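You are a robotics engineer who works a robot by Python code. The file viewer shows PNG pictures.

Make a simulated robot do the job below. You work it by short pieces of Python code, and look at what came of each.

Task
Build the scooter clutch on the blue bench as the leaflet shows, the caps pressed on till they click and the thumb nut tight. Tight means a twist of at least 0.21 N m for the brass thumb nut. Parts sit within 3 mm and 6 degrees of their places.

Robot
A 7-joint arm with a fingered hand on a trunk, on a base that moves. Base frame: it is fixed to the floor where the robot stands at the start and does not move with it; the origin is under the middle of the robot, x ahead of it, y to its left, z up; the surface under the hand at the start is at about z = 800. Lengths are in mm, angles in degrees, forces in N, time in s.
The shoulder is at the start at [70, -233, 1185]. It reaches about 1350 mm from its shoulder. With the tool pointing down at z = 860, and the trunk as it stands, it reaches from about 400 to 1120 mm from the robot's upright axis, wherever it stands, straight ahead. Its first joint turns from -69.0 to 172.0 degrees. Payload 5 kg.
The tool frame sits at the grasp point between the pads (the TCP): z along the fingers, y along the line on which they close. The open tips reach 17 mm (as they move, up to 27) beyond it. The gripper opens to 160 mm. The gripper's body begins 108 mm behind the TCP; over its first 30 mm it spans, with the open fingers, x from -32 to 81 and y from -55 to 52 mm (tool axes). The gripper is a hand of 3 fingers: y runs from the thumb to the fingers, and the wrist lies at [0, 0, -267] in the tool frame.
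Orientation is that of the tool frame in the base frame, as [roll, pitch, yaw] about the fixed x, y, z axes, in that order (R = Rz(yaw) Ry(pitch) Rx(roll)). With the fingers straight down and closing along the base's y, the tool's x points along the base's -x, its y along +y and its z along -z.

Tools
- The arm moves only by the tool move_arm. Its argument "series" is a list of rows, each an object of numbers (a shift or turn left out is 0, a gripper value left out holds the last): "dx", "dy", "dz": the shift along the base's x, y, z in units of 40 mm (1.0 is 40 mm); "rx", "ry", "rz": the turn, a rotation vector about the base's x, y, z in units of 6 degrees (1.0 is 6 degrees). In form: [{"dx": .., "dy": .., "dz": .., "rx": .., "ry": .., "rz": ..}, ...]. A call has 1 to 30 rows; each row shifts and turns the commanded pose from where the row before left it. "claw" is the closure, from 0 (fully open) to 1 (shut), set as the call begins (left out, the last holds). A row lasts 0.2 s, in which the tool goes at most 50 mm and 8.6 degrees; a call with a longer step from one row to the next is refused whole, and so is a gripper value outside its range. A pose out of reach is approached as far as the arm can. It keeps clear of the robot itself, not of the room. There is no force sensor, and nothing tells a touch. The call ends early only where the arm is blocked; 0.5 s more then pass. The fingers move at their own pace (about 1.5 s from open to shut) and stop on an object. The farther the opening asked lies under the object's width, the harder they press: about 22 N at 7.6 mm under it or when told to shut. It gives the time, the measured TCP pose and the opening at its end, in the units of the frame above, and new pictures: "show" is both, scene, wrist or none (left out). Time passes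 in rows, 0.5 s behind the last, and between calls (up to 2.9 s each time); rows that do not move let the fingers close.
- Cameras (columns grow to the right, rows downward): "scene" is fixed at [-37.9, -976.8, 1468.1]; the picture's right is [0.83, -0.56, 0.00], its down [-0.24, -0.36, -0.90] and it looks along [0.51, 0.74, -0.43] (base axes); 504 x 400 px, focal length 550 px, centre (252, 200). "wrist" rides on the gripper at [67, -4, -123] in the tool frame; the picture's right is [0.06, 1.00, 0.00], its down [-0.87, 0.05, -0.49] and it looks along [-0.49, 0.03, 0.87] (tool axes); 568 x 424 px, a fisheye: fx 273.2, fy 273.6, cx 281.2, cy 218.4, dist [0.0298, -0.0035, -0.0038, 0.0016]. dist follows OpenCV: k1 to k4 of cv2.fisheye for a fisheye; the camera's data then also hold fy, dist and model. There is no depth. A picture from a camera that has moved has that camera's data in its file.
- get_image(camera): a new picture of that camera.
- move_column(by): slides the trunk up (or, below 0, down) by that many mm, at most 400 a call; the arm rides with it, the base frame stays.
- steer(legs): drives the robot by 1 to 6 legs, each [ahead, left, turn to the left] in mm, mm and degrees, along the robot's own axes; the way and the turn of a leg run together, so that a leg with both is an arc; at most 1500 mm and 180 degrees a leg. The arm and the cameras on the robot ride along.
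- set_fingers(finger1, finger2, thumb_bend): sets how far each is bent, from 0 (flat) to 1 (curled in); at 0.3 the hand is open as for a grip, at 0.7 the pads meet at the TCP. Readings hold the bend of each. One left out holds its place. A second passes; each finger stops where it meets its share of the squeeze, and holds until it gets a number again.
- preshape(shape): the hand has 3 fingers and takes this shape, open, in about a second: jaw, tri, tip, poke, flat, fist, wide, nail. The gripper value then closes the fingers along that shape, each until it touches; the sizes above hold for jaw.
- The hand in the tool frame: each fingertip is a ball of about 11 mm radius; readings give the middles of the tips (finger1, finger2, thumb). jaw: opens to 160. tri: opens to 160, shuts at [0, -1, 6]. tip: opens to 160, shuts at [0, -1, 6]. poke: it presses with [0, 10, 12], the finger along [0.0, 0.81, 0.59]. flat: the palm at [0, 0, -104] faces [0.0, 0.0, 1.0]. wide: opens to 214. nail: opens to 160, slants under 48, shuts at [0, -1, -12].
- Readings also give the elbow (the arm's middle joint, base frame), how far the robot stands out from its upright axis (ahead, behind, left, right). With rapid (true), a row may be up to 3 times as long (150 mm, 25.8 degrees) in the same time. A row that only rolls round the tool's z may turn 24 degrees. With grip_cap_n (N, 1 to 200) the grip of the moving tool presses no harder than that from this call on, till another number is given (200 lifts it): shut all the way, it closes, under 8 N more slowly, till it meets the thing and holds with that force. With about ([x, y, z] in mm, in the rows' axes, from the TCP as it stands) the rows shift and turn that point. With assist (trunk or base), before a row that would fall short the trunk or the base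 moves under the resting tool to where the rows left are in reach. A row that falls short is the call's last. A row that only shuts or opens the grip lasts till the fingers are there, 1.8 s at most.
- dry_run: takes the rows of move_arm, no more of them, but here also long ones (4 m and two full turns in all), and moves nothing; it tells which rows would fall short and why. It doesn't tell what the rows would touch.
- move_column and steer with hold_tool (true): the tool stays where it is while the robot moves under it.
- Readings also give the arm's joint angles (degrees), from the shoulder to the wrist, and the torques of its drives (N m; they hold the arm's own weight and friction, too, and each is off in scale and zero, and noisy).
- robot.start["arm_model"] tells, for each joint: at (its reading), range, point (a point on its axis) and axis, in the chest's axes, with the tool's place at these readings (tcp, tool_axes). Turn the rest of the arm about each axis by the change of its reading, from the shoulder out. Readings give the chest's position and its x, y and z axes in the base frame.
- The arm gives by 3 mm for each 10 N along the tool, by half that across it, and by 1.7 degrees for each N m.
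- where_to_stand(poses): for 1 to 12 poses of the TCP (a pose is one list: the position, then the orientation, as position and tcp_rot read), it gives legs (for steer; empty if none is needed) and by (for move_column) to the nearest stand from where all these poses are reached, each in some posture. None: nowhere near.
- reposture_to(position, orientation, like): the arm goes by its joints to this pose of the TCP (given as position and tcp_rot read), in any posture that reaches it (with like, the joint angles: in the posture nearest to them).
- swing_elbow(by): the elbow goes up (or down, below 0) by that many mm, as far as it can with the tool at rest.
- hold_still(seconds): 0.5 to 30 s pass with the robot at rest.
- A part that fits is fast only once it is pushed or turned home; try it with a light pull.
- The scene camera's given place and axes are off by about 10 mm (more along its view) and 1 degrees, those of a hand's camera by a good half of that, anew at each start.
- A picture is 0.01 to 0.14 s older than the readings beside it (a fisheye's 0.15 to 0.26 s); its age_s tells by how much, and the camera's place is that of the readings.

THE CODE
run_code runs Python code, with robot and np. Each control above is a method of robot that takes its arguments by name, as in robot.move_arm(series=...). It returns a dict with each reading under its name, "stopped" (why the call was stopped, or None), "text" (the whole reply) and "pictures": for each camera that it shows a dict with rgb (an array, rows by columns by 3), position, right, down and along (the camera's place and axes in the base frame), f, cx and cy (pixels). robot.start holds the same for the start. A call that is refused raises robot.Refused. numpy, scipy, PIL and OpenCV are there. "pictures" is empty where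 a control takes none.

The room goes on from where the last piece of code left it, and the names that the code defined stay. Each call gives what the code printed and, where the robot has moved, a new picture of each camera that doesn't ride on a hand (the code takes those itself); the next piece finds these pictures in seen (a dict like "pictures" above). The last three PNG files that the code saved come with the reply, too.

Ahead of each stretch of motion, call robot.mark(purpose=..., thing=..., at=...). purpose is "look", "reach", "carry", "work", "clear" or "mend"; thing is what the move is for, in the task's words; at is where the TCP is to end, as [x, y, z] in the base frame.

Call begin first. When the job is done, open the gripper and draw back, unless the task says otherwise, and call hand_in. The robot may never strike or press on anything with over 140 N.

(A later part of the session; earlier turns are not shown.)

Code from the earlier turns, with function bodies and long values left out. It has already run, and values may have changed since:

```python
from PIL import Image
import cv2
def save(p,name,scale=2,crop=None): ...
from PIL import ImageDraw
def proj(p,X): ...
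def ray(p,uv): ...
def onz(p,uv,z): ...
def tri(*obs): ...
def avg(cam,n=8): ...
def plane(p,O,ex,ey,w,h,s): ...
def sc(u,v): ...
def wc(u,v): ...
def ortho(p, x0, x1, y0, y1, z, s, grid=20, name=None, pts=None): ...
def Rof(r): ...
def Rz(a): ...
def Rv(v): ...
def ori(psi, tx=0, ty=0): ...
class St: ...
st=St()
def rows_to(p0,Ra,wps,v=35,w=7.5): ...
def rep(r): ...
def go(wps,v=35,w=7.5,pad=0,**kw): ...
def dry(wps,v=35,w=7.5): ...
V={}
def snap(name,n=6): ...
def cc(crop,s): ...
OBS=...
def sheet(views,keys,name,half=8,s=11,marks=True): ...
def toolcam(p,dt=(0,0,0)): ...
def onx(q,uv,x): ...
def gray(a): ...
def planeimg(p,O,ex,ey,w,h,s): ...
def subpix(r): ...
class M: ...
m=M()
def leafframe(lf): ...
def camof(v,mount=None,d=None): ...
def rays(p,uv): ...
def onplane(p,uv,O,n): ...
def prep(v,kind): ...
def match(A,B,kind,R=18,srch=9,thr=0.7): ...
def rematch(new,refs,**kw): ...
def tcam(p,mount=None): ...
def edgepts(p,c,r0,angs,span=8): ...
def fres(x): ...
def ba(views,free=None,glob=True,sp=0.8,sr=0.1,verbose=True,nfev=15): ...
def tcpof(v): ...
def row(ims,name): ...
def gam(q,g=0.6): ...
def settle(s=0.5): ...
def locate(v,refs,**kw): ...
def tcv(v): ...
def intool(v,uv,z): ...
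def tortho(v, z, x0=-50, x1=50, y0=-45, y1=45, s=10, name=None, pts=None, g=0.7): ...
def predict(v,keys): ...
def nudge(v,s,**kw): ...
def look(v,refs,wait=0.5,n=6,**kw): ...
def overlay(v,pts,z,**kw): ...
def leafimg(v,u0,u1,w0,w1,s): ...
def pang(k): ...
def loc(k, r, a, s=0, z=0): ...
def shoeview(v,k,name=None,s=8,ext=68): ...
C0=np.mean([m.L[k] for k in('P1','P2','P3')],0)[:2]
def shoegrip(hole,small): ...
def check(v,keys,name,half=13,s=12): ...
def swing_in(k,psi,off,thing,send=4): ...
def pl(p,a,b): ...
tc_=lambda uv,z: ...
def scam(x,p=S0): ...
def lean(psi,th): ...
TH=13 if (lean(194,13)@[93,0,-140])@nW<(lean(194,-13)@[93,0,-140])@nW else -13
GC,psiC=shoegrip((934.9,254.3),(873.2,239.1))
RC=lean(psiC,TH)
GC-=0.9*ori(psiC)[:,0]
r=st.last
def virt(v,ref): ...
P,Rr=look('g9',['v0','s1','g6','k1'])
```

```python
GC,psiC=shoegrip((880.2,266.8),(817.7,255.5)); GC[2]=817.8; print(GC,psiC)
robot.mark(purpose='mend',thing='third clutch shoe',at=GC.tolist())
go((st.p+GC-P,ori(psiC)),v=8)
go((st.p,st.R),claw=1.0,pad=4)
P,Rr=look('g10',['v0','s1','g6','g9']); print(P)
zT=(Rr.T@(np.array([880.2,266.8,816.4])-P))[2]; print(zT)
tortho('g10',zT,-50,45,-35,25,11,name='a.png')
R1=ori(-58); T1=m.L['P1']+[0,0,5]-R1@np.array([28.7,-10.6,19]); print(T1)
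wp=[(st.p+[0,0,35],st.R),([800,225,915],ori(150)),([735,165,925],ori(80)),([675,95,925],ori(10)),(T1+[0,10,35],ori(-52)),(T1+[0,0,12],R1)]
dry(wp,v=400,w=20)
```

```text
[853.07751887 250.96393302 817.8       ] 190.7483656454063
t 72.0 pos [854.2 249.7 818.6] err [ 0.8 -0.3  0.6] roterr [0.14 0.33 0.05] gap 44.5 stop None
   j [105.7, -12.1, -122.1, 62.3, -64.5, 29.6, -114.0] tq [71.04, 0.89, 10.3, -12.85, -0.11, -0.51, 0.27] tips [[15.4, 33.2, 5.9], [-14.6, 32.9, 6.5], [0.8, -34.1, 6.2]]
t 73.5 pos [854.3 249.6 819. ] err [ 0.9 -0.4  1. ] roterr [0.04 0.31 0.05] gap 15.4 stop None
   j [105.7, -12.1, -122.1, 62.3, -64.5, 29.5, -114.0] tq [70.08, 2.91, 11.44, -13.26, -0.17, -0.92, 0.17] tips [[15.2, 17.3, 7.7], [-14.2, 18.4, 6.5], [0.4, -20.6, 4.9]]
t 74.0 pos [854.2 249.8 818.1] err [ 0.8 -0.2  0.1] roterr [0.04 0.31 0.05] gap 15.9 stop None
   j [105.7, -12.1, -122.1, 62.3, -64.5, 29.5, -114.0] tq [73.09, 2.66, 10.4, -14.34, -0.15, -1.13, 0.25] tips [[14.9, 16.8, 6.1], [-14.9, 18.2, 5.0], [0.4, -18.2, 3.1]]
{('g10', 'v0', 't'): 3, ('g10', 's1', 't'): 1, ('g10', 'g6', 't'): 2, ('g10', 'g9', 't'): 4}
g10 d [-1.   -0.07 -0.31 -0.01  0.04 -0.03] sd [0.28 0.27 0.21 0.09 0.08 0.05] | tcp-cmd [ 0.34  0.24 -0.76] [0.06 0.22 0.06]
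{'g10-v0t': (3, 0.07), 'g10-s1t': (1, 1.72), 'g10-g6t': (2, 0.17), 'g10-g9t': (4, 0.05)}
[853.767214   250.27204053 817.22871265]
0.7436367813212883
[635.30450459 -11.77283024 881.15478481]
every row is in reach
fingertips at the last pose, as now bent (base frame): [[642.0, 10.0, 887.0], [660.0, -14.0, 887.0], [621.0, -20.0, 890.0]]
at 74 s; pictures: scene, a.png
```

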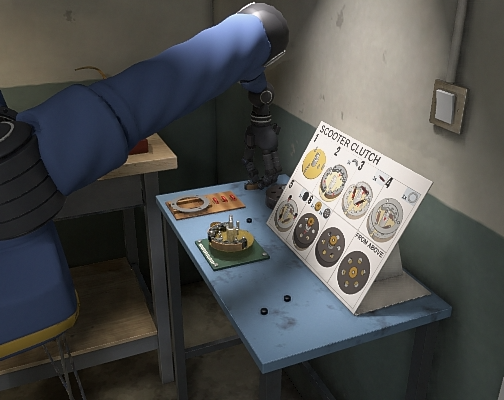

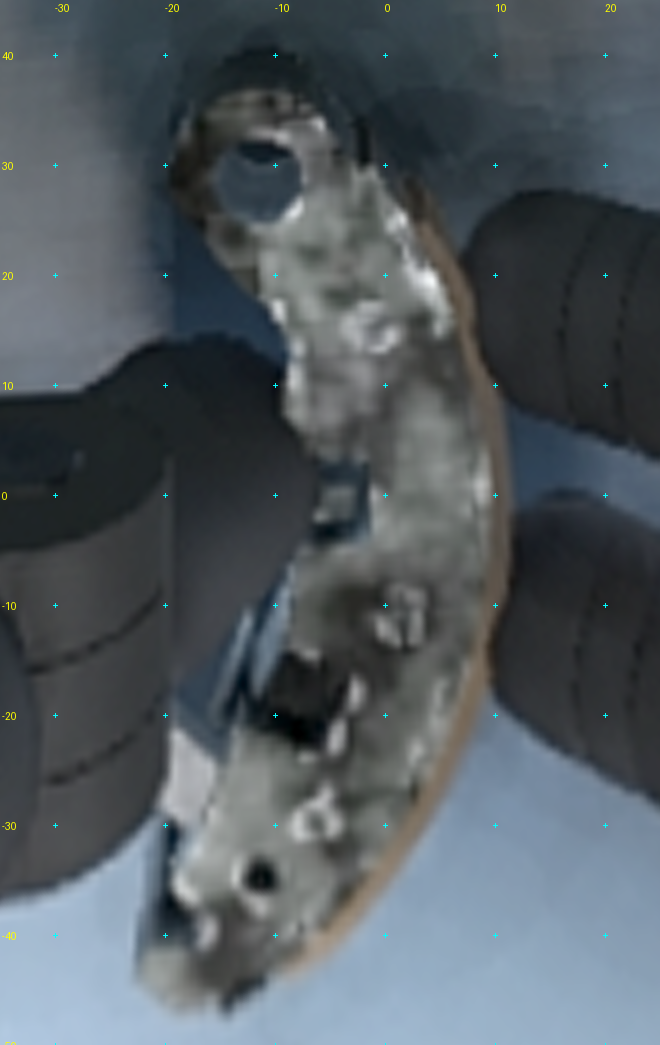

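```python
hB=np.array([28.6,-11.3,18.4]); T1=m.L['P1']+[0,0,5]-R1@hB; off=np.array([1.0,1.0,0.5])
robot.mark(purpose='carry',thing='third clutch shoe',at=T1.tolist())
go([(st.p+[0,0,30],st.R),([815,228,905],ori(158)),([745,175,925],ori(83)),([680,100,925],ori(8)),(T1+[2,12,38],ori(-51)),(T1-off+[0,0,12],R1)],v=30,w=8.4)
go((T1-off,R1),v=8)
P,Rr=look('h8',['v0','v1','v2','g4','h5']); print('hole bottom',P+Rr@hB-m.L['P1'])
row([overlay('h8',[(m.L['P1'],2.2)],0.75,x0=-50,x1=45,y0=-35,y1=20,s=11,g=0.6),tortho('g10',0.75,-50,45,-35,20,11)],'a.png'); save(gam(V['h8'],0.7),'w.png',2.5)
check('h8',['b2','b4','P2','Q1','Q2','S'],'b.png',13,9)
```

```text
t 81.5 pos [634.5 -12.5 893.1] err [-0.3 -0.2  1. ] roterr [-0.14  0.03  0.4 ] gap 15.9 stop None
   j [114.6, 21.9, -111.7, 118.0, -69.0, 14.3, 152.1] tq [61.14, -5.58, 16.89, -9.13, -0.32, -0.88, 0.24] tips [[15.9, 15.7, 4.7], [-14.9, 18.2, 5.0], [0.4, -18.2, 3.1]]
t 83.0 pos [634.5 -10.8 882.4] err [-0.3  1.5  2.3] roterr [-0.05  0.08  0.2 ] gap 15.9 stop None
   j [113.6, 21.7, -112.0, 117.7, -68.7, 13.3, 152.1] tq [62.52, -6.68, 14.79, -10.41, -0.32, -0.95, 0.29] tips [[15.9, 15.7, 4.7], [-14.9, 18.2, 5.0], [0.4, -18.2, 3.1]]
t 83.5 pos [634.1 -10.9 882.1] err [-0.7  1.4  2. ] roterr [-0.05  0.08  0.2 ] gap 15.9 stop None
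   j [113.6, 21.7, -112.0, 117.8, -68.7, 13.3, 152.2] tq [59.5, -6.48, 16.01, -8.89, -0.09, -1.0, 0.22] tips [[15.9, 15.7, 4.7], [-14.9, 18.2, 5.0], [0.4, -18.2, 3.1]]
{('h8', 'v0', 't'): 8, ('h8', 'v1', 't'): 9, ('h8', 'v2', 't'): 11, ('h8', 'g4', 't'): 7, ('h8', 'h5', 't'): 8, ('h8', 'v0', 'l'): 19, ('h8', 'v1', 'l'): 9, ('h8', 'v2', 'l'): 18, ('h8', 'g4', 'l'): 3}
h8 d [-0.14 -0.29 -0.36 -0.06 -0.02  0.11] sd [0.12 0.1  0.12 0.03 0.03 0.02] | tcp-cmd [0.6  0.56 1.12] [-0.02 -0.03  0.24]
{'h8-v0t': (8, 0.08), 'h8-v1t': (9, 0.06), 'h8-v2t': (11, 0.1), 'h8-g4t': (7, 0.1), 'h8-h5t': (8, 0.05), 'h8-v0l': (19, 0.03), 'h8-v1l': (9, 0.04), 'h8-v2l': (18, 0.03), 'h8-g4l': (3, 0.1)}
hole bottom [-0.4702312  -0.55042055  5.60092469]
at 84 s; pictures: scene, a.png, w.png, b.png
```

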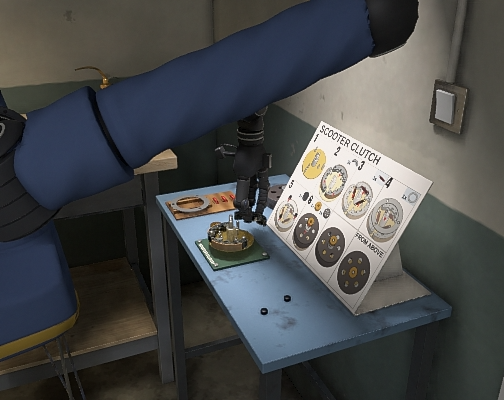

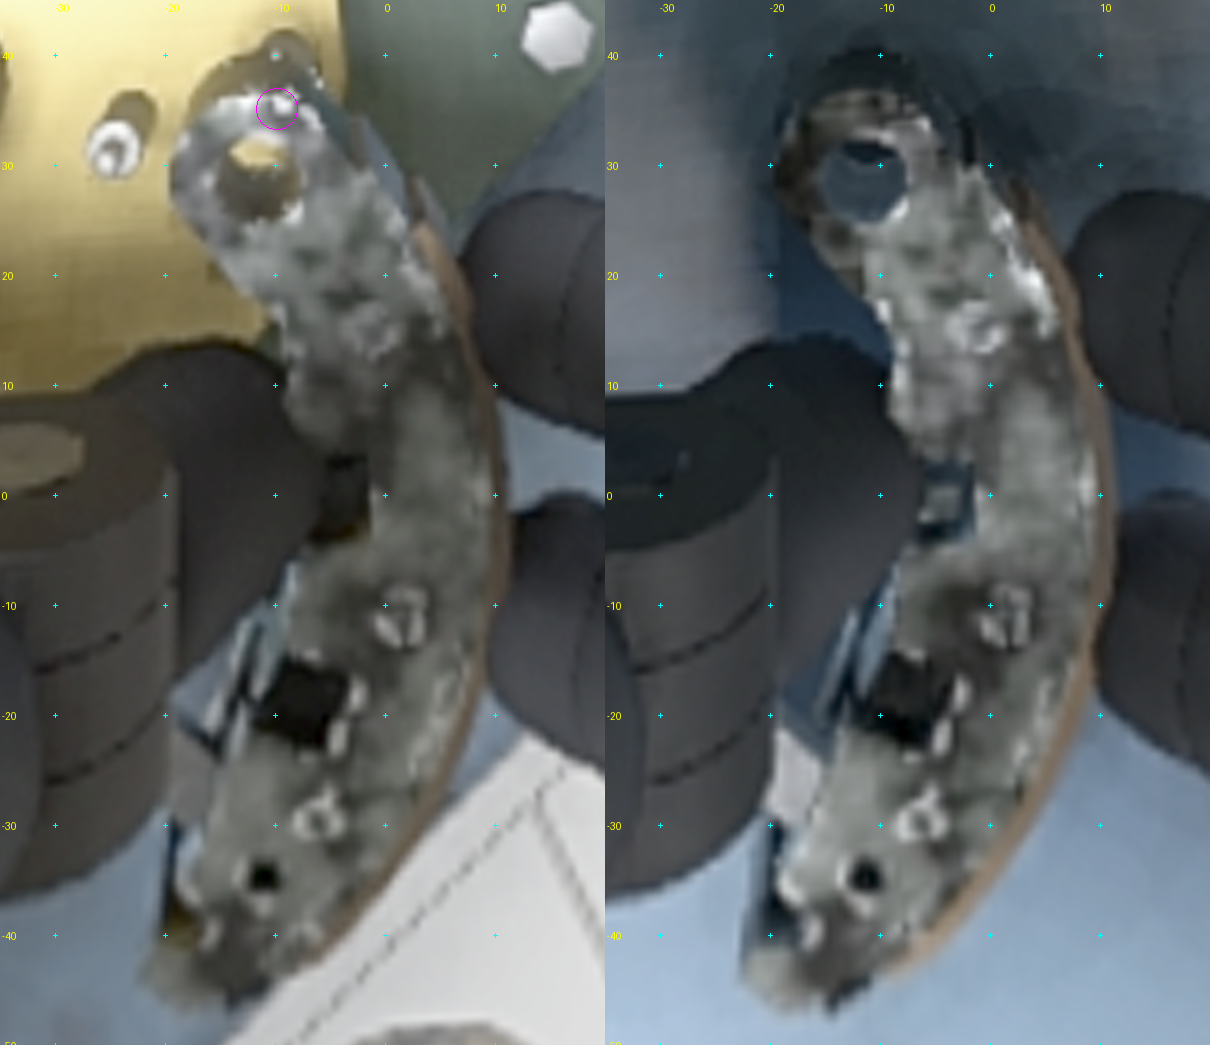

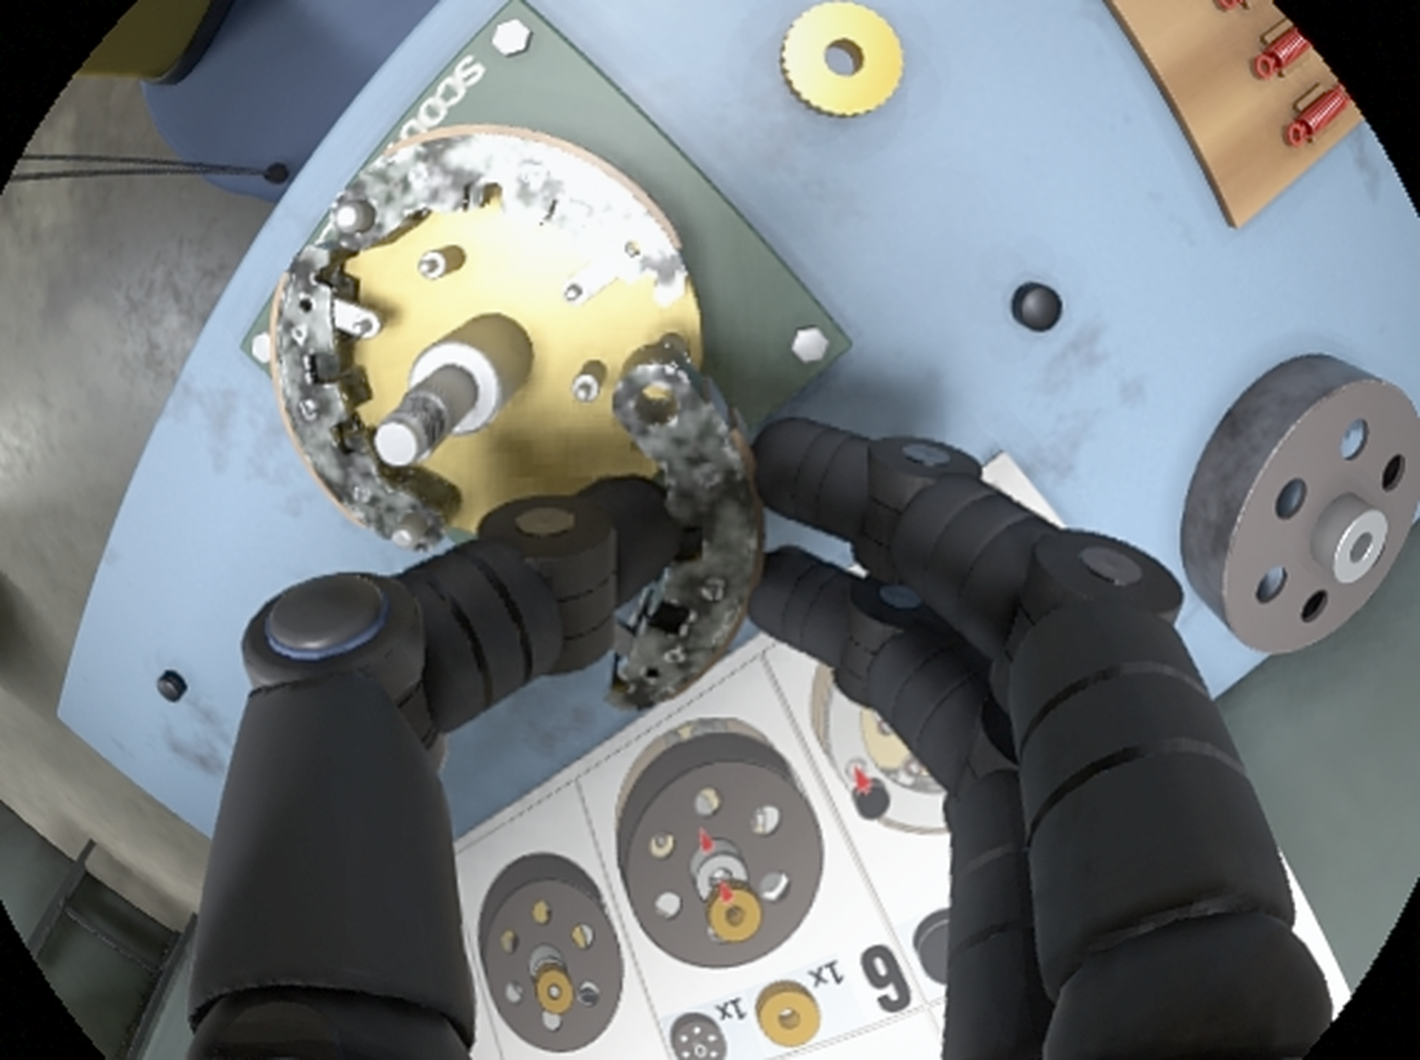

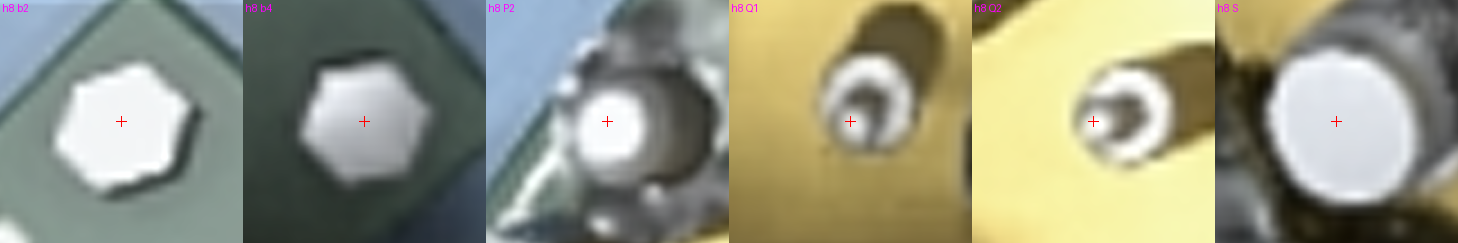

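```python
nudge('h8',9,b2=(2,7),b4=(2,2),P2=(4,5),Q1=(2,3),Q2=(3,2),S=(6,6)); ba(['v0','v1','v2','g4','h5','h8'],free=['h8'],glob=False,verbose=False)
P,Rr=tcpof('h8'); hB=np.array([28.9,-11.4,18.4]); e=P+Rr@hB-m.L['P1']; print(e)
robot.mark(purpose='carry',thing='third clutch shoe',at=(P-e+[0,0,-27]).tolist())
go([(st.p-[e[0],e[1],1.5],st.R),(st.p-[e[0],e[1],3],st.R),(st.p-[e[0],e[1],12],st.R)],v=4)
P,Rr=look('h9',['v1','v2','g4','h8'],wait=0.5); e=P+Rr@hB-m.L['P1']; print('hole bottom',e)
overlay('h9',[(m.L['P1'],2.2)],0.75,x0=-50,x1=45,y0=-35,y1=20,s=11,g=0.6,name='a.png')
```

```text
h8 d [-0.29 -0.28 -0.31 -0.06 -0.03  0.13] sd [0.11 0.08 0.11 0.02 0.03 0.01] | tcp-cmd [0.49 0.6  1.17] [-0.01 -0.04  0.26]
[-0.82460904 -0.31384857  5.65125147]
t 84.9 pos [637.1 -10.9 868.6] err [1.4 1.1 0.5] roterr [-0.05  0.08  0.2 ] gap 15.9 stop None
   j [112.5, 21.6, -112.4, 117.5, -68.4, 12.1, 151.9] tq [61.5, -6.14, 15.41, -7.83, -0.17, -0.92, 0.24] tips [[15.4, 16.1, 5.9], [-14.9, 18.2, 5.0], [0.4, -18.2, 3.1]]
t 85.4 pos [637.1 -10.9 868.7] err [1.4 1.1 0.6] roterr [ 0.  -0.   0.2] gap 15.9 stop None
   j [112.5, 21.6, -112.4, 117.5, -68.4, 12.1, 152.0] tq [61.02, -6.55, 15.17, -9.26, -0.39, -0.73, 0.2] tips [[15.4, 16.1, 5.9], [-14.9, 18.2, 5.0], [0.4, -18.2, 3.1]]
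{('h9', 'v1', 't'): 7, ('h9', 'v2', 't'): 9, ('h9', 'g4', 't'): 8, ('h9', 'h8', 't'): 14, ('h9', 'v1', 'l'): 9, ('h9', 'v2', 'l'): 15, ('h9', 'g4', 'l'): 3, ('h9', 'h8', 'l'): 16}
h9 d [-0.94  0.48 -1.01 -0.03 -0.01  0.08] sd [0.11 0.09 0.11 0.02 0.03 0.01] | tcp-cmd [ 0.7   0.09 -0.58] [ 0.03 -0.01  0.21]
{'h9-v1t': (7, 0.07), 'h9-v2t': (9, 0.07), 'h9-g4t': (8, 0.05), 'h9-h8t': (14, 0.05), 'h9-v1l': (9, 0.04), 'h9-v2l': (15, 0.03), 'h9-g4l': (3, 0.03), 'h9-h8l': (16, 0.02)}
hole bottom [ 0.22090545 -0.47274461 -8.07876264]
at 85 s; pictures: scene, a.png
```

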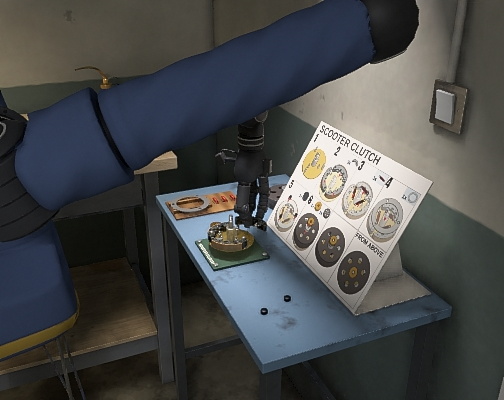

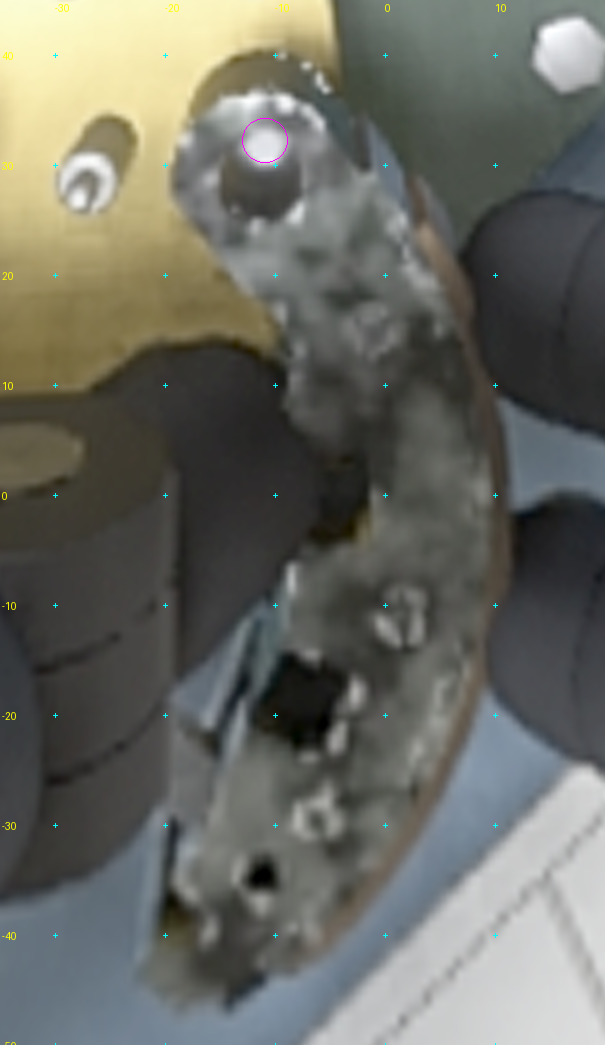

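```python
go((st.p+[0,0,-18.3],st.R),v=6)
P,Rr=look('h10',['v1','v2','h8']); e=P+Rr@hB; print('hole bottom',e)
assert e[2]<832.3
tc,Rb=swing_in('P1',-20,np.array([0.7,0.3,0.3]),'third clutch shoe')
P,Rr=look('k5',['v0','v1','v2','h8','g4'])
shoeview('k5',['P1','P2','P3'],'a.png'); check('k5',['b2','b4','P1','P3','Q1','Q3','S'],'c.png',16,6)
```

```text
t 86.7 pos [636.8  -9.5 851.2] err [1.1 2.5 1.4] roterr [-0.05  0.08  0.2 ] gap 15.9 stop None
   j [111.4, 21.1, -113.5, 117.1, -67.5, 10.8, 151.8] tq [58.95, -6.02, 14.41, -8.93, -0.34, -1.0, 0.3] tips [[15.0, 16.4, 4.7], [-14.9, 18.2, 5.0], [0.4, -18.2, 3.1]]
t 87.2 pos [636.8  -9.5 851.1] err [1.1 2.5 1.3] roterr [-0.11  0.17  0.2 ] gap 15.6 stop None
   j [111.4, 21.1, -113.5, 117.1, -67.5, 10.8, 151.8] tq [60.58, -5.19, 14.2, -9.32, -0.38, -1.43, 0.44] tips [[15.4, 17.1, 5.8], [-14.9, 18.2, 5.0], [0.4, -18.2, 3.1]]
{('h10', 'v1', 't'): 10, ('h10', 'v2', 't'): 11, ('h10', 'h8', 't'): 15, ('h10', 'v1', 'l'): 5, ('h10', 'v2', 'l'): 10, ('h10', 'h8', 'l'): 10}
h10 d [-1.39  0.75  0.06 -0.03  0.05  0.13] sd [0.12 0.11 0.12 0.03 0.03 0.02] | tcp-cmd [1.19 1.35 0.21] [-0.05  0.05  0.28]
{'h10-v1t': (10, 0.09), 'h10-v2t': (11, 0.09), 'h10-h8t': (15, 0.05), 'h10-v1l': (5, 0.03), 'h10-v2l': (10, 0.02), 'h10-h8l': (10, 0.03)}
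hole bottom [611.77342929   7.67637239 831.57614369]
t 88.9 pos [637.   -9.2 850.9] err [1.3 2.8 1.1] roterr [-0.16  0.25  0.2 ] gap 38.0 stop None
   j [111.5, 21.0, -113.5, 117.0, -67.6, 11.0, 151.8] tq [57.93, -7.32, 13.54, -6.85, -0.11, -0.9, 0.16] tips [[14.9, 28.4, 5.5], [-15.4, 28.1, 5.8], [0.1, -33.7, 4.8]]
t 93.0 pos [641.2 -80.5 849.1] err [ 0.4  2.  -0.1] roterr [ 0.06 -0.13  0.2 ] gap 34.7 stop None
   j [114.7, 27.2, -118.9, 120.1, -64.8, 10.3, 109.6] tq [58.94, -9.9, 13.79, -8.98, -0.05, -0.54, 0.08] tips [[14.9, 28.4, 5.5], [-15.4, 28.1, 5.8], [-0.8, -28.7, 4.8]]
t 93.5 pos [641.4 -80.5 849.1] err [ 0.6  2.  -0.1] roterr [ 0.06 -0.13  0.2 ] gap 34.7 stop None
   j [114.7, 27.2, -118.9, 120.0, -64.9, 10.4, 109.5] tq [58.54, -10.53, 13.73, -9.55, -0.14, -0.84, 0.25] tips [[14.9, 28.4, 5.5], [-15.4, 28.1, 5.8], [-0.8, -28.7, 4.8]]
{('k5', 'v0', 't'): 13, ('k5', 'v1', 't'): 12, ('k5', 'v2', 't'): 10, ('k5', 'h8', 't'): 5, ('k5', 'g4', 't'): 2, ('k5', 'v0', 'l'): 13, ('k5', 'v1', 'l'): 11, ('k5', 'v2', 'l'): 8, ('k5', 'h8', 'l'): 8, ('k5', 'g4', 'l'): 5}
k5 d [-1.18 -0.28 -0.83 -0.08  0.04  0.07] sd [0.12 0.06 0.07 0.02 0.03 0.01] | tcp-cmd [ 1.02  0.05 -0.86] [-0.03 -0.14  0.08]
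{'k5-v0t': (13, 0.1), 'k5-v1t': (12, 0.09), 'k5-v2t': (10, 0.07), 'k5-h8t': (5, 0.08), 'k5-g4t': (2, 0.11), 'k5-v0l': (13, 0.04), 'k5-v1l': (11, 0.05), 'k5-v2l': (8, 0.04), 'k5-h8l': (8, 0.03), 'k5-g4l': (5, 0.13)}
at 94 s; pictures: scene, a.png, c.png
```

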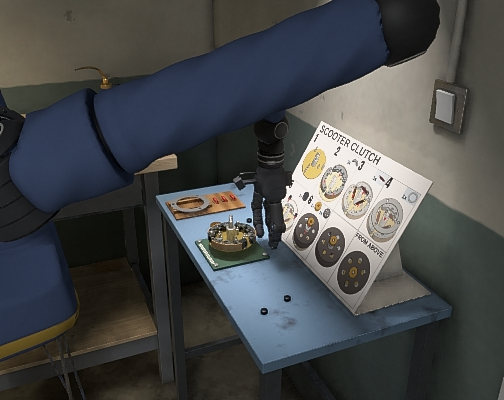

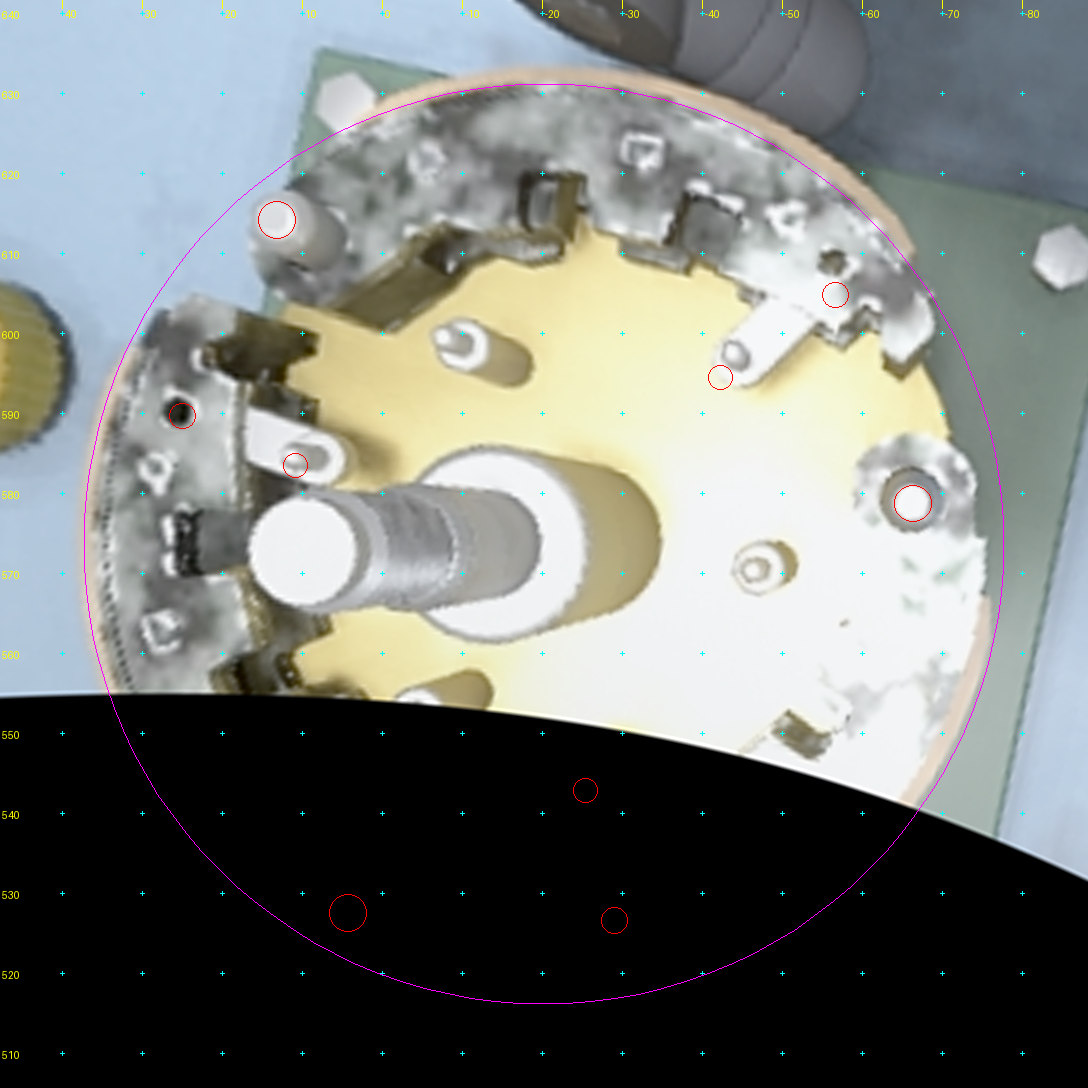

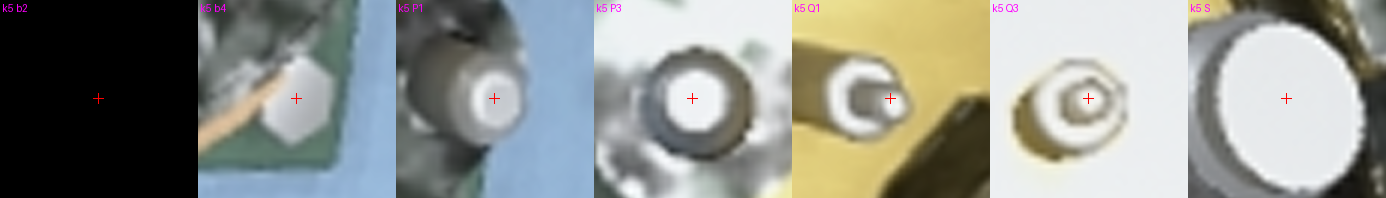

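```python
nudge('k5',6,b2=None,b4=(1,2),P1=(2,2),P3=(2,3),Q1=(4,3),Q3=(2,1),S=(4,8)); ba(['v0','v1','v2','h8','g4','k5'],free=['k5'],glob=False,verbose=False)
go([(tc(s,843.5),Rb) for s in (2,0.6)],v=20)
P,Rr=look('k6',['v0','v1','v2','h8','k5'])
shoeview('k6',['P1','P2','P3'],'a.png')
for k,kk in (('P1','G1'),('P2','G2'),('P3','G3')): m.L[kk]=loc(k,30.5,-84.2,0,851.6)
def sheet2(items,name,half=8,s=14,cols=6):
    W=(2*half+1)*s; n=len(items); im=Image.new('RGB',(W*min(cols,n),W*((n+cols-1)//cols))); d=ImageDraw.Draw(im)
    for i,(v,k) in enumerate(items):
        u=OBS[v][k] if k in OBS.setdefault(v,{}) else proj(camof(v),m.L[k]); OBS[v][k]=u
        Mx=np.array([[1/s,0,u[0]-(W-1)/2/s],[0,1/s,u[1]-(W-1)/2/s]]); a=cv2.warpAffine(V[v]['rgb'],Mx,(W,W),flags=cv2.WARP_INVERSE_MAP|cv2.INTER_CUBIC)
        x,y=(i%cols)*W,(i//cols)*W; im.paste(Image.fromarray(a),(x,y)); cx=x+(W-1)/2; cy=y+(W-1)/2
        d.line([cx-5,cy,cx+5,cy],fill=(255,0,0)); d.line([cx,cy-5,cx,cy+5],fill=(255,0,0)); d.text((x+2,y+2),v+' '+k,fill=(255,0,255))
    im.save(name)
sheet2([('k2','G2'),('h5','G2'),('h8','G2'),('k6','G2'),('k4','G3'),('h8','G3'),('k6','G1'),('k6','Q1'),('k6','Q3'),('k2','Q1'),('k2','Q2'),('k4','Q2'),('k4','Q3'),('k4','Q1'),('k2','Q3')],'b.png',8,16,5)
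```

```text
k5 d [-1.4  -0.32 -0.91 -0.09 -0.01  0.09] sd [0.09 0.06 0.06 0.01 0.03 0.01] | tcp-cmd [ 0.92  0.03 -0.88] [-0.03 -0.19  0.11]
t 94.3 pos [637.8 -82.6 849.6] err [0.5 1.4 0.4] roterr [ 0.06 -0.13  0.2 ] gap 34.9 stop None
   j [114.7, 27.4, -118.8, 120.5, -64.9, 10.2, 109.8] tq [58.99, -9.77, 15.42, -8.35, -0.02, -0.76, 0.08] tips [[14.9, 28.4, 5.5], [-15.4, 28.1, 5.8], [-0.8, -28.7, 4.8]]
t 94.8 pos [637.7 -82.7 849.6] err [0.4 1.3 0.4] roterr [ 0.06 -0.13  0.2 ] gap 35.0 stop None
   j [114.7, 27.4, -118.8, 120.5, -64.9, 10.3, 109.8] tq [58.26, -9.75, 15.49, -8.24, -0.07, -0.69, 0.14] tips [[14.9, 28.4, 5.5], [-15.4, 28.1, 5.8], [-0.8, -28.7, 4.8]]
{('k6', 'v0', 't'): 12, ('k6', 'v1', 't'): 13, ('k6', 'v2', 't'): 9, ('k6', 'h8', 't'): 6, ('k6', 'k5', 't'): 22, ('k6', 'v0', 'l'): 13, ('k6', 'v1', 'l'): 11, ('k6', 'v2', 'l'): 8, ('k6', 'h8', 'l'): 8, ('k6', 'k5', 'l'): 15}
k6 d [-1.08 -0.94 -0.24 -0.03  0.01  0.13] sd [0.1  0.05 0.06 0.01 0.03 0.01] | tcp-cmd [ 1.22  0.13 -0.47] [-0.02 -0.14  0.08]
{'k6-v0t': (12, 0.12), 'k6-v1t': (13, 0.11), 'k6-v2t': (9, 0.06), 'k6-h8t': (6, 0.13), 'k6-k5t': (22, 0.07), 'k6-v0l': (13, 0.05), 'k6-v1l': (11, 0.05), 'k6-v2l': (8, 0.03), 'k6-h8l': (8, 0.03), 'k6-k5l': (15, 0.02)}
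at 95 s; pictures: scene, a.png, b.png
```

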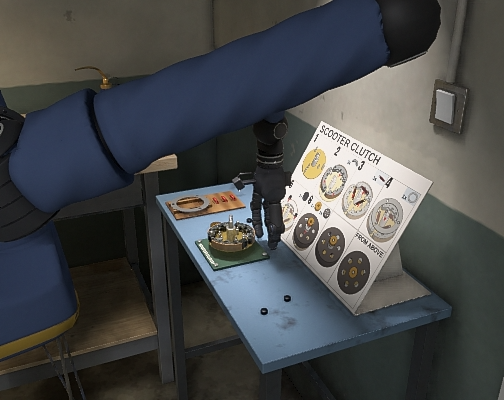

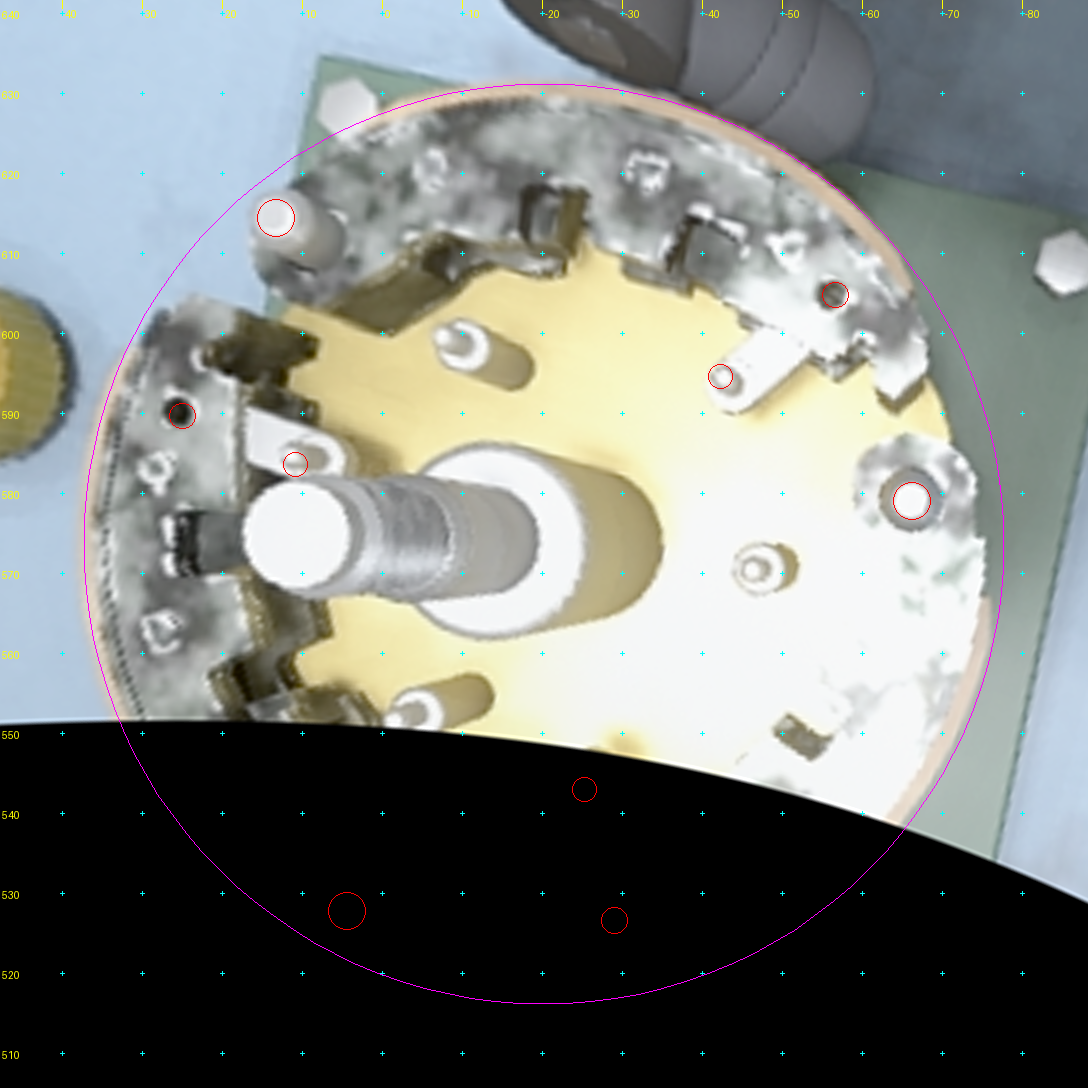

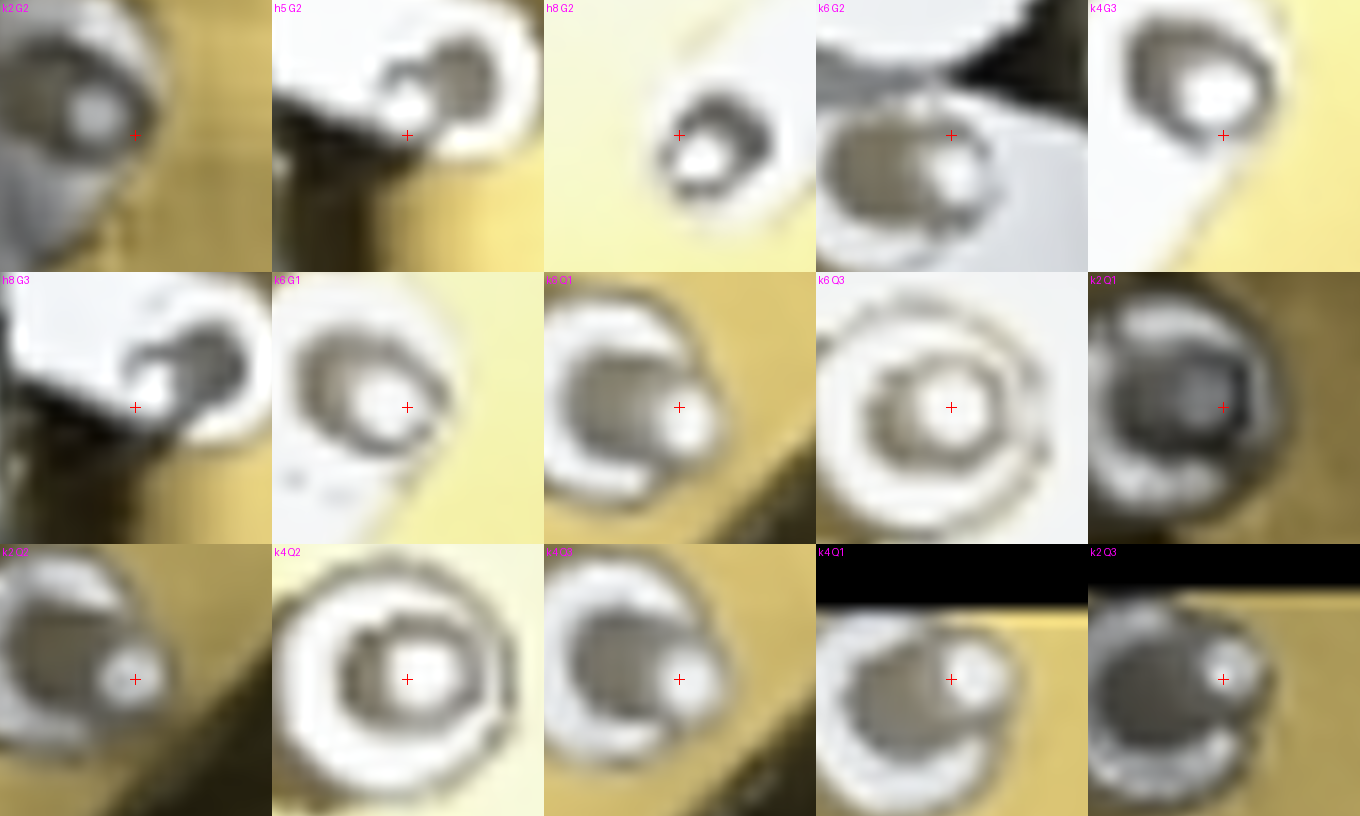

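```python
nudge('k2',16,G2=(-40,-19),Q1=(-12,-9),Q2=(-3,-1),Q3=(6,-8)); nudge('h5',16,G2=(0,-28)); nudge('h8',16,G2=(21,25),G3=(15,-16)); nudge('k6',16,G2=(5,42),G1=(-18,-3),Q1=(7,13),Q3=(2,0)); nudge('k4',16,G3=(-8,-36),Q2=(15,-5),Q3=(9,4),Q1=(23,-2))
Gs={k:m.L.pop(k) for k in('G1','G2','G3')}
ba(['v0','v1','v2','h1','k1','k2','k3','k4','k5','k6','h5','h8','g4'],free=['k2','k4','k6'],glob=False,verbose=False)
for k in('G2','G3'):
    X,res=tri(*[(camof(v),OBS[v][k]) for v in OBS if k in OBS[v]]); Gs[k]=X; print(k,X,res)
Gs['G1']=onz(camof('k6'),OBS['k6']['G1'],Gs['G2'][2]); m.L.update(Gs)
for i in '123':
    G=m.L['G'+i]; print(i,G.round(2),'peg-post',np.linalg.norm((G-m.L['Q'+i])[:2]).round(2),'peg-pivot',np.linalg.norm((G-m.L['P'+i])[:2]).round(2),'r',np.linalg.norm(G[:2]-C0).round(2))
row([ortho(camof(v),670,745,190,250,809,9,10) for v in('s1','g6','h8')],'a.png')
```

```text
k2 d [-0.    0.04 -0.28  0.03 -0.01  0.02] sd [0.22 0.16 0.15 0.06 0.07 0.03] | tcp-cmd [0.62 1.53 0.8 ] [-0.01 -0.03 -0.24]
k4 d [-0.12 -0.46  0.11 -0.06  0.01 -0.01] sd [0.18 0.11 0.24 0.04 0.05 0.03] | tcp-cmd [ 0.25  1.36 -0.08] [0.09 0.1  0.01]
k6 d [-1.12 -0.95 -0.26 -0.03  0.    0.14] sd [0.09 0.05 0.06 0.01 0.03 0.01] | tcp-cmd [ 1.21  0.12 -0.48] [-0.02 -0.15  0.09]
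G2 [584.4   8.6 852. ] [array([-0.,  0.]), array([0., 0.]), array([-0.1, -0.1]), array([ 0.1, -0.1])]
G3 [544.2 -25.4 851.7] [array([ 0., -0.]), array([0.1, 0. ])]
1 [593.75 -43.45 852.  ] peg-post 34.1 peg-pivot 53.3 r 30.73
2 [584.4   8.6 852. ] peg-post 34.58 peg-pivot 53.79 r 30.65
3 [544.2 -25.4 851.7] peg-post 33.99 peg-pivot 53.28 r 30.0
at 95 s; pictures: a.png
```

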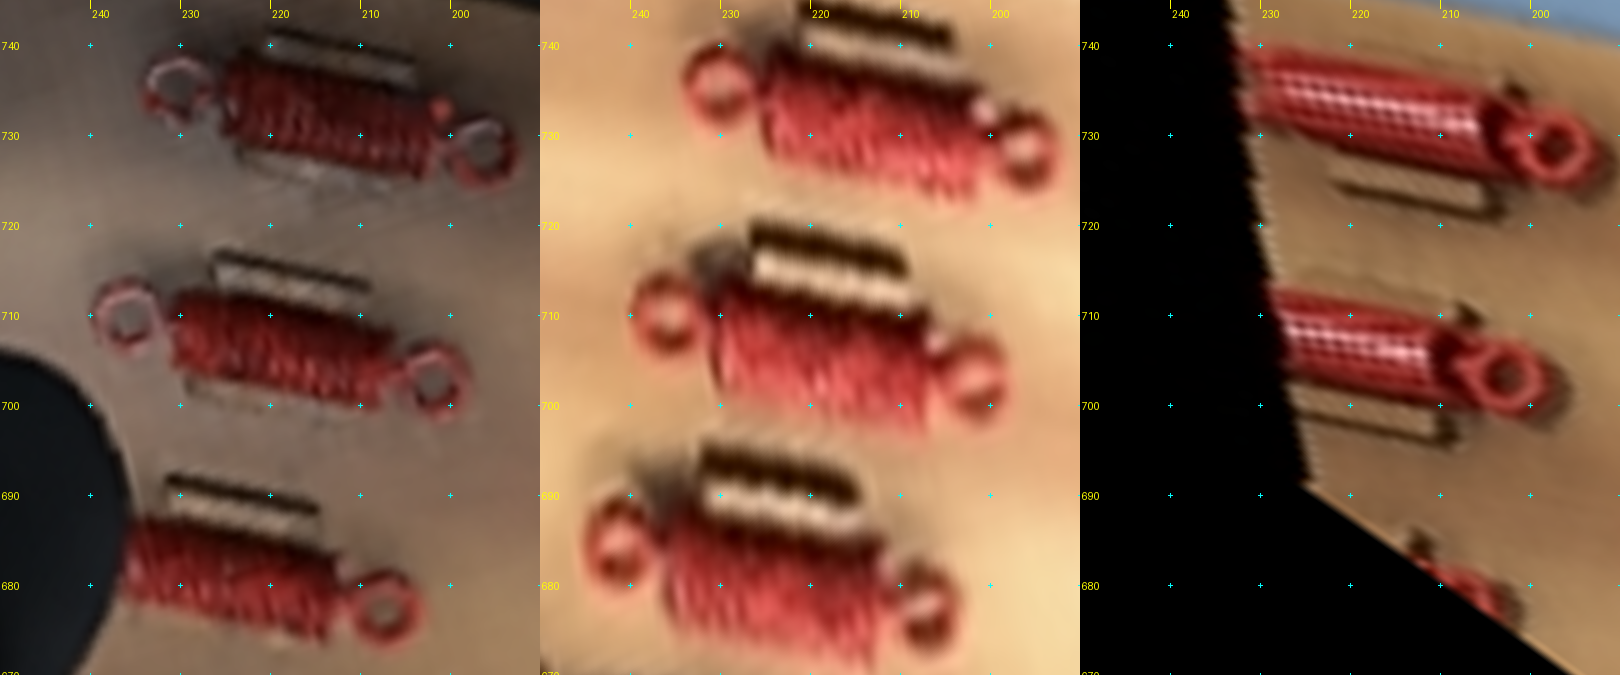

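```python
robot.mark(purpose='clear',thing='third clutch shoe',at=[640,-60,925])
go([(st.p+[5,-2,4],st.R),(st.p+[7,-2,40],ori(-16)),([642,-55,925],ori(-5))],v=30)
robot.mark(purpose='reach',thing='first spring',at=[725,205,870])
r=robot.preshape(shape='nail'); rep(r); print(r['bend'],r['shape'])
go([([670,90,925],ori(35)),([715,190,885],ori(60))],v=30,claw=0.89)
P,Rr=look('n1',['v0','v1','s1','g6','h1','k1'],wait=1.0); print(P,st.last['bend'])
save(gam(V['n1'],0.55),'w.png',2.5)
S=avg('scene',10); save(gam(S,0.5),'s.png',10,(170,100,290,220))
```

```text
t 96.3 pos [642.  -54.1 924.8] err [ 0.   0.9 -0.2] roterr [-0.09  0.11  0.1 ] gap 35.1 stop None
   j [120.6, 25.1, -116.2, 119.1, -66.2, 18.1, 96.4] tq [56.37, -7.43, 13.96, -11.44, -0.13, -0.73, 0.33] tips [[14.9, 28.4, 5.5], [-15.4, 28.1, 5.8], [-0.8, -28.7, 4.8]]
t 97.2 pos [642.5 -53.7 924.3] err [ 0.5  1.3 -0.7] roterr [-0.09  0.11  0.2 ] gap 158.3 stop None
   j [120.6, 25.0, -116.2, 119.0, -66.2, 18.0, 96.4] tq [58.4, -7.97, 15.62, -10.53, -0.15, -0.8, 0.15] tips [[14.6, 87.2, 6.9], [-15.0, 88.4, 7.1], [0.0, -90.3, 5.6]]
[0.31, 0.31, 0.32] nail
t 99.9 pos [716.3 191.  883.1] err [ 1.3  1.  -1.9] roterr [-0.1  -0.17  0.1 ] gap 21.3 stop None
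   j [117.5, -2.0, -119.7, 93.8, -57.9, 25.1, 35.8] tq [64.8, 4.64, 14.18, -11.53, -0.27, -0.85, 0.21] tips [[15.3, 19.2, -12.3], [-15.2, 20.2, -11.7], [0.5, -23.8, -12.3]]
t 100.9 pos [716.2 191.3 882.8] err [ 1.2  1.3 -2.2] roterr [-0.01 -0.22 -0.1 ] gap 18.1 stop None
   j [117.5, -1.9, -119.7, 93.9, -57.8, 25.0, 35.9] tq [64.97, 5.83, 13.19, -13.07, -0.31, -0.83, 0.26] tips [[15.3, 19.2, -12.3], [-15.2, 20.2, -11.7], [0.2, -20.8, -12.7]]
{('n1', 'v0', 't'): 9, ('n1', 'v1', 't'): 5, ('n1', 's1', 't'): 3, ('n1', 'g6', 't'): 4, ('n1', 'h1', 't'): 3, ('n1', 'k1', 't'): 4}
n1 d [ 0.66 -0.26 -0.09 -0.06  0.    0.12] sd [0.29 0.34 0.22 0.07 0.08 0.03] | tcp-cmd [ 1.9   1.34 -2.79] [-0.1  -0.22 -0.04]
{'n1-v0t': (9, 0.07), 'n1-v1t': (5, 0.1), 'n1-s1t': (3, 0.12), 'n1-g6t': (4, 0.1), 'n1-h1t': (3, 0.08), 'n1-k1t': (4, 0.15)}
[716.89717562 191.3375224  882.21289152] [0.71, 0.71, 0.56]
at 101 s; pictures: scene, w.png, s.png
```

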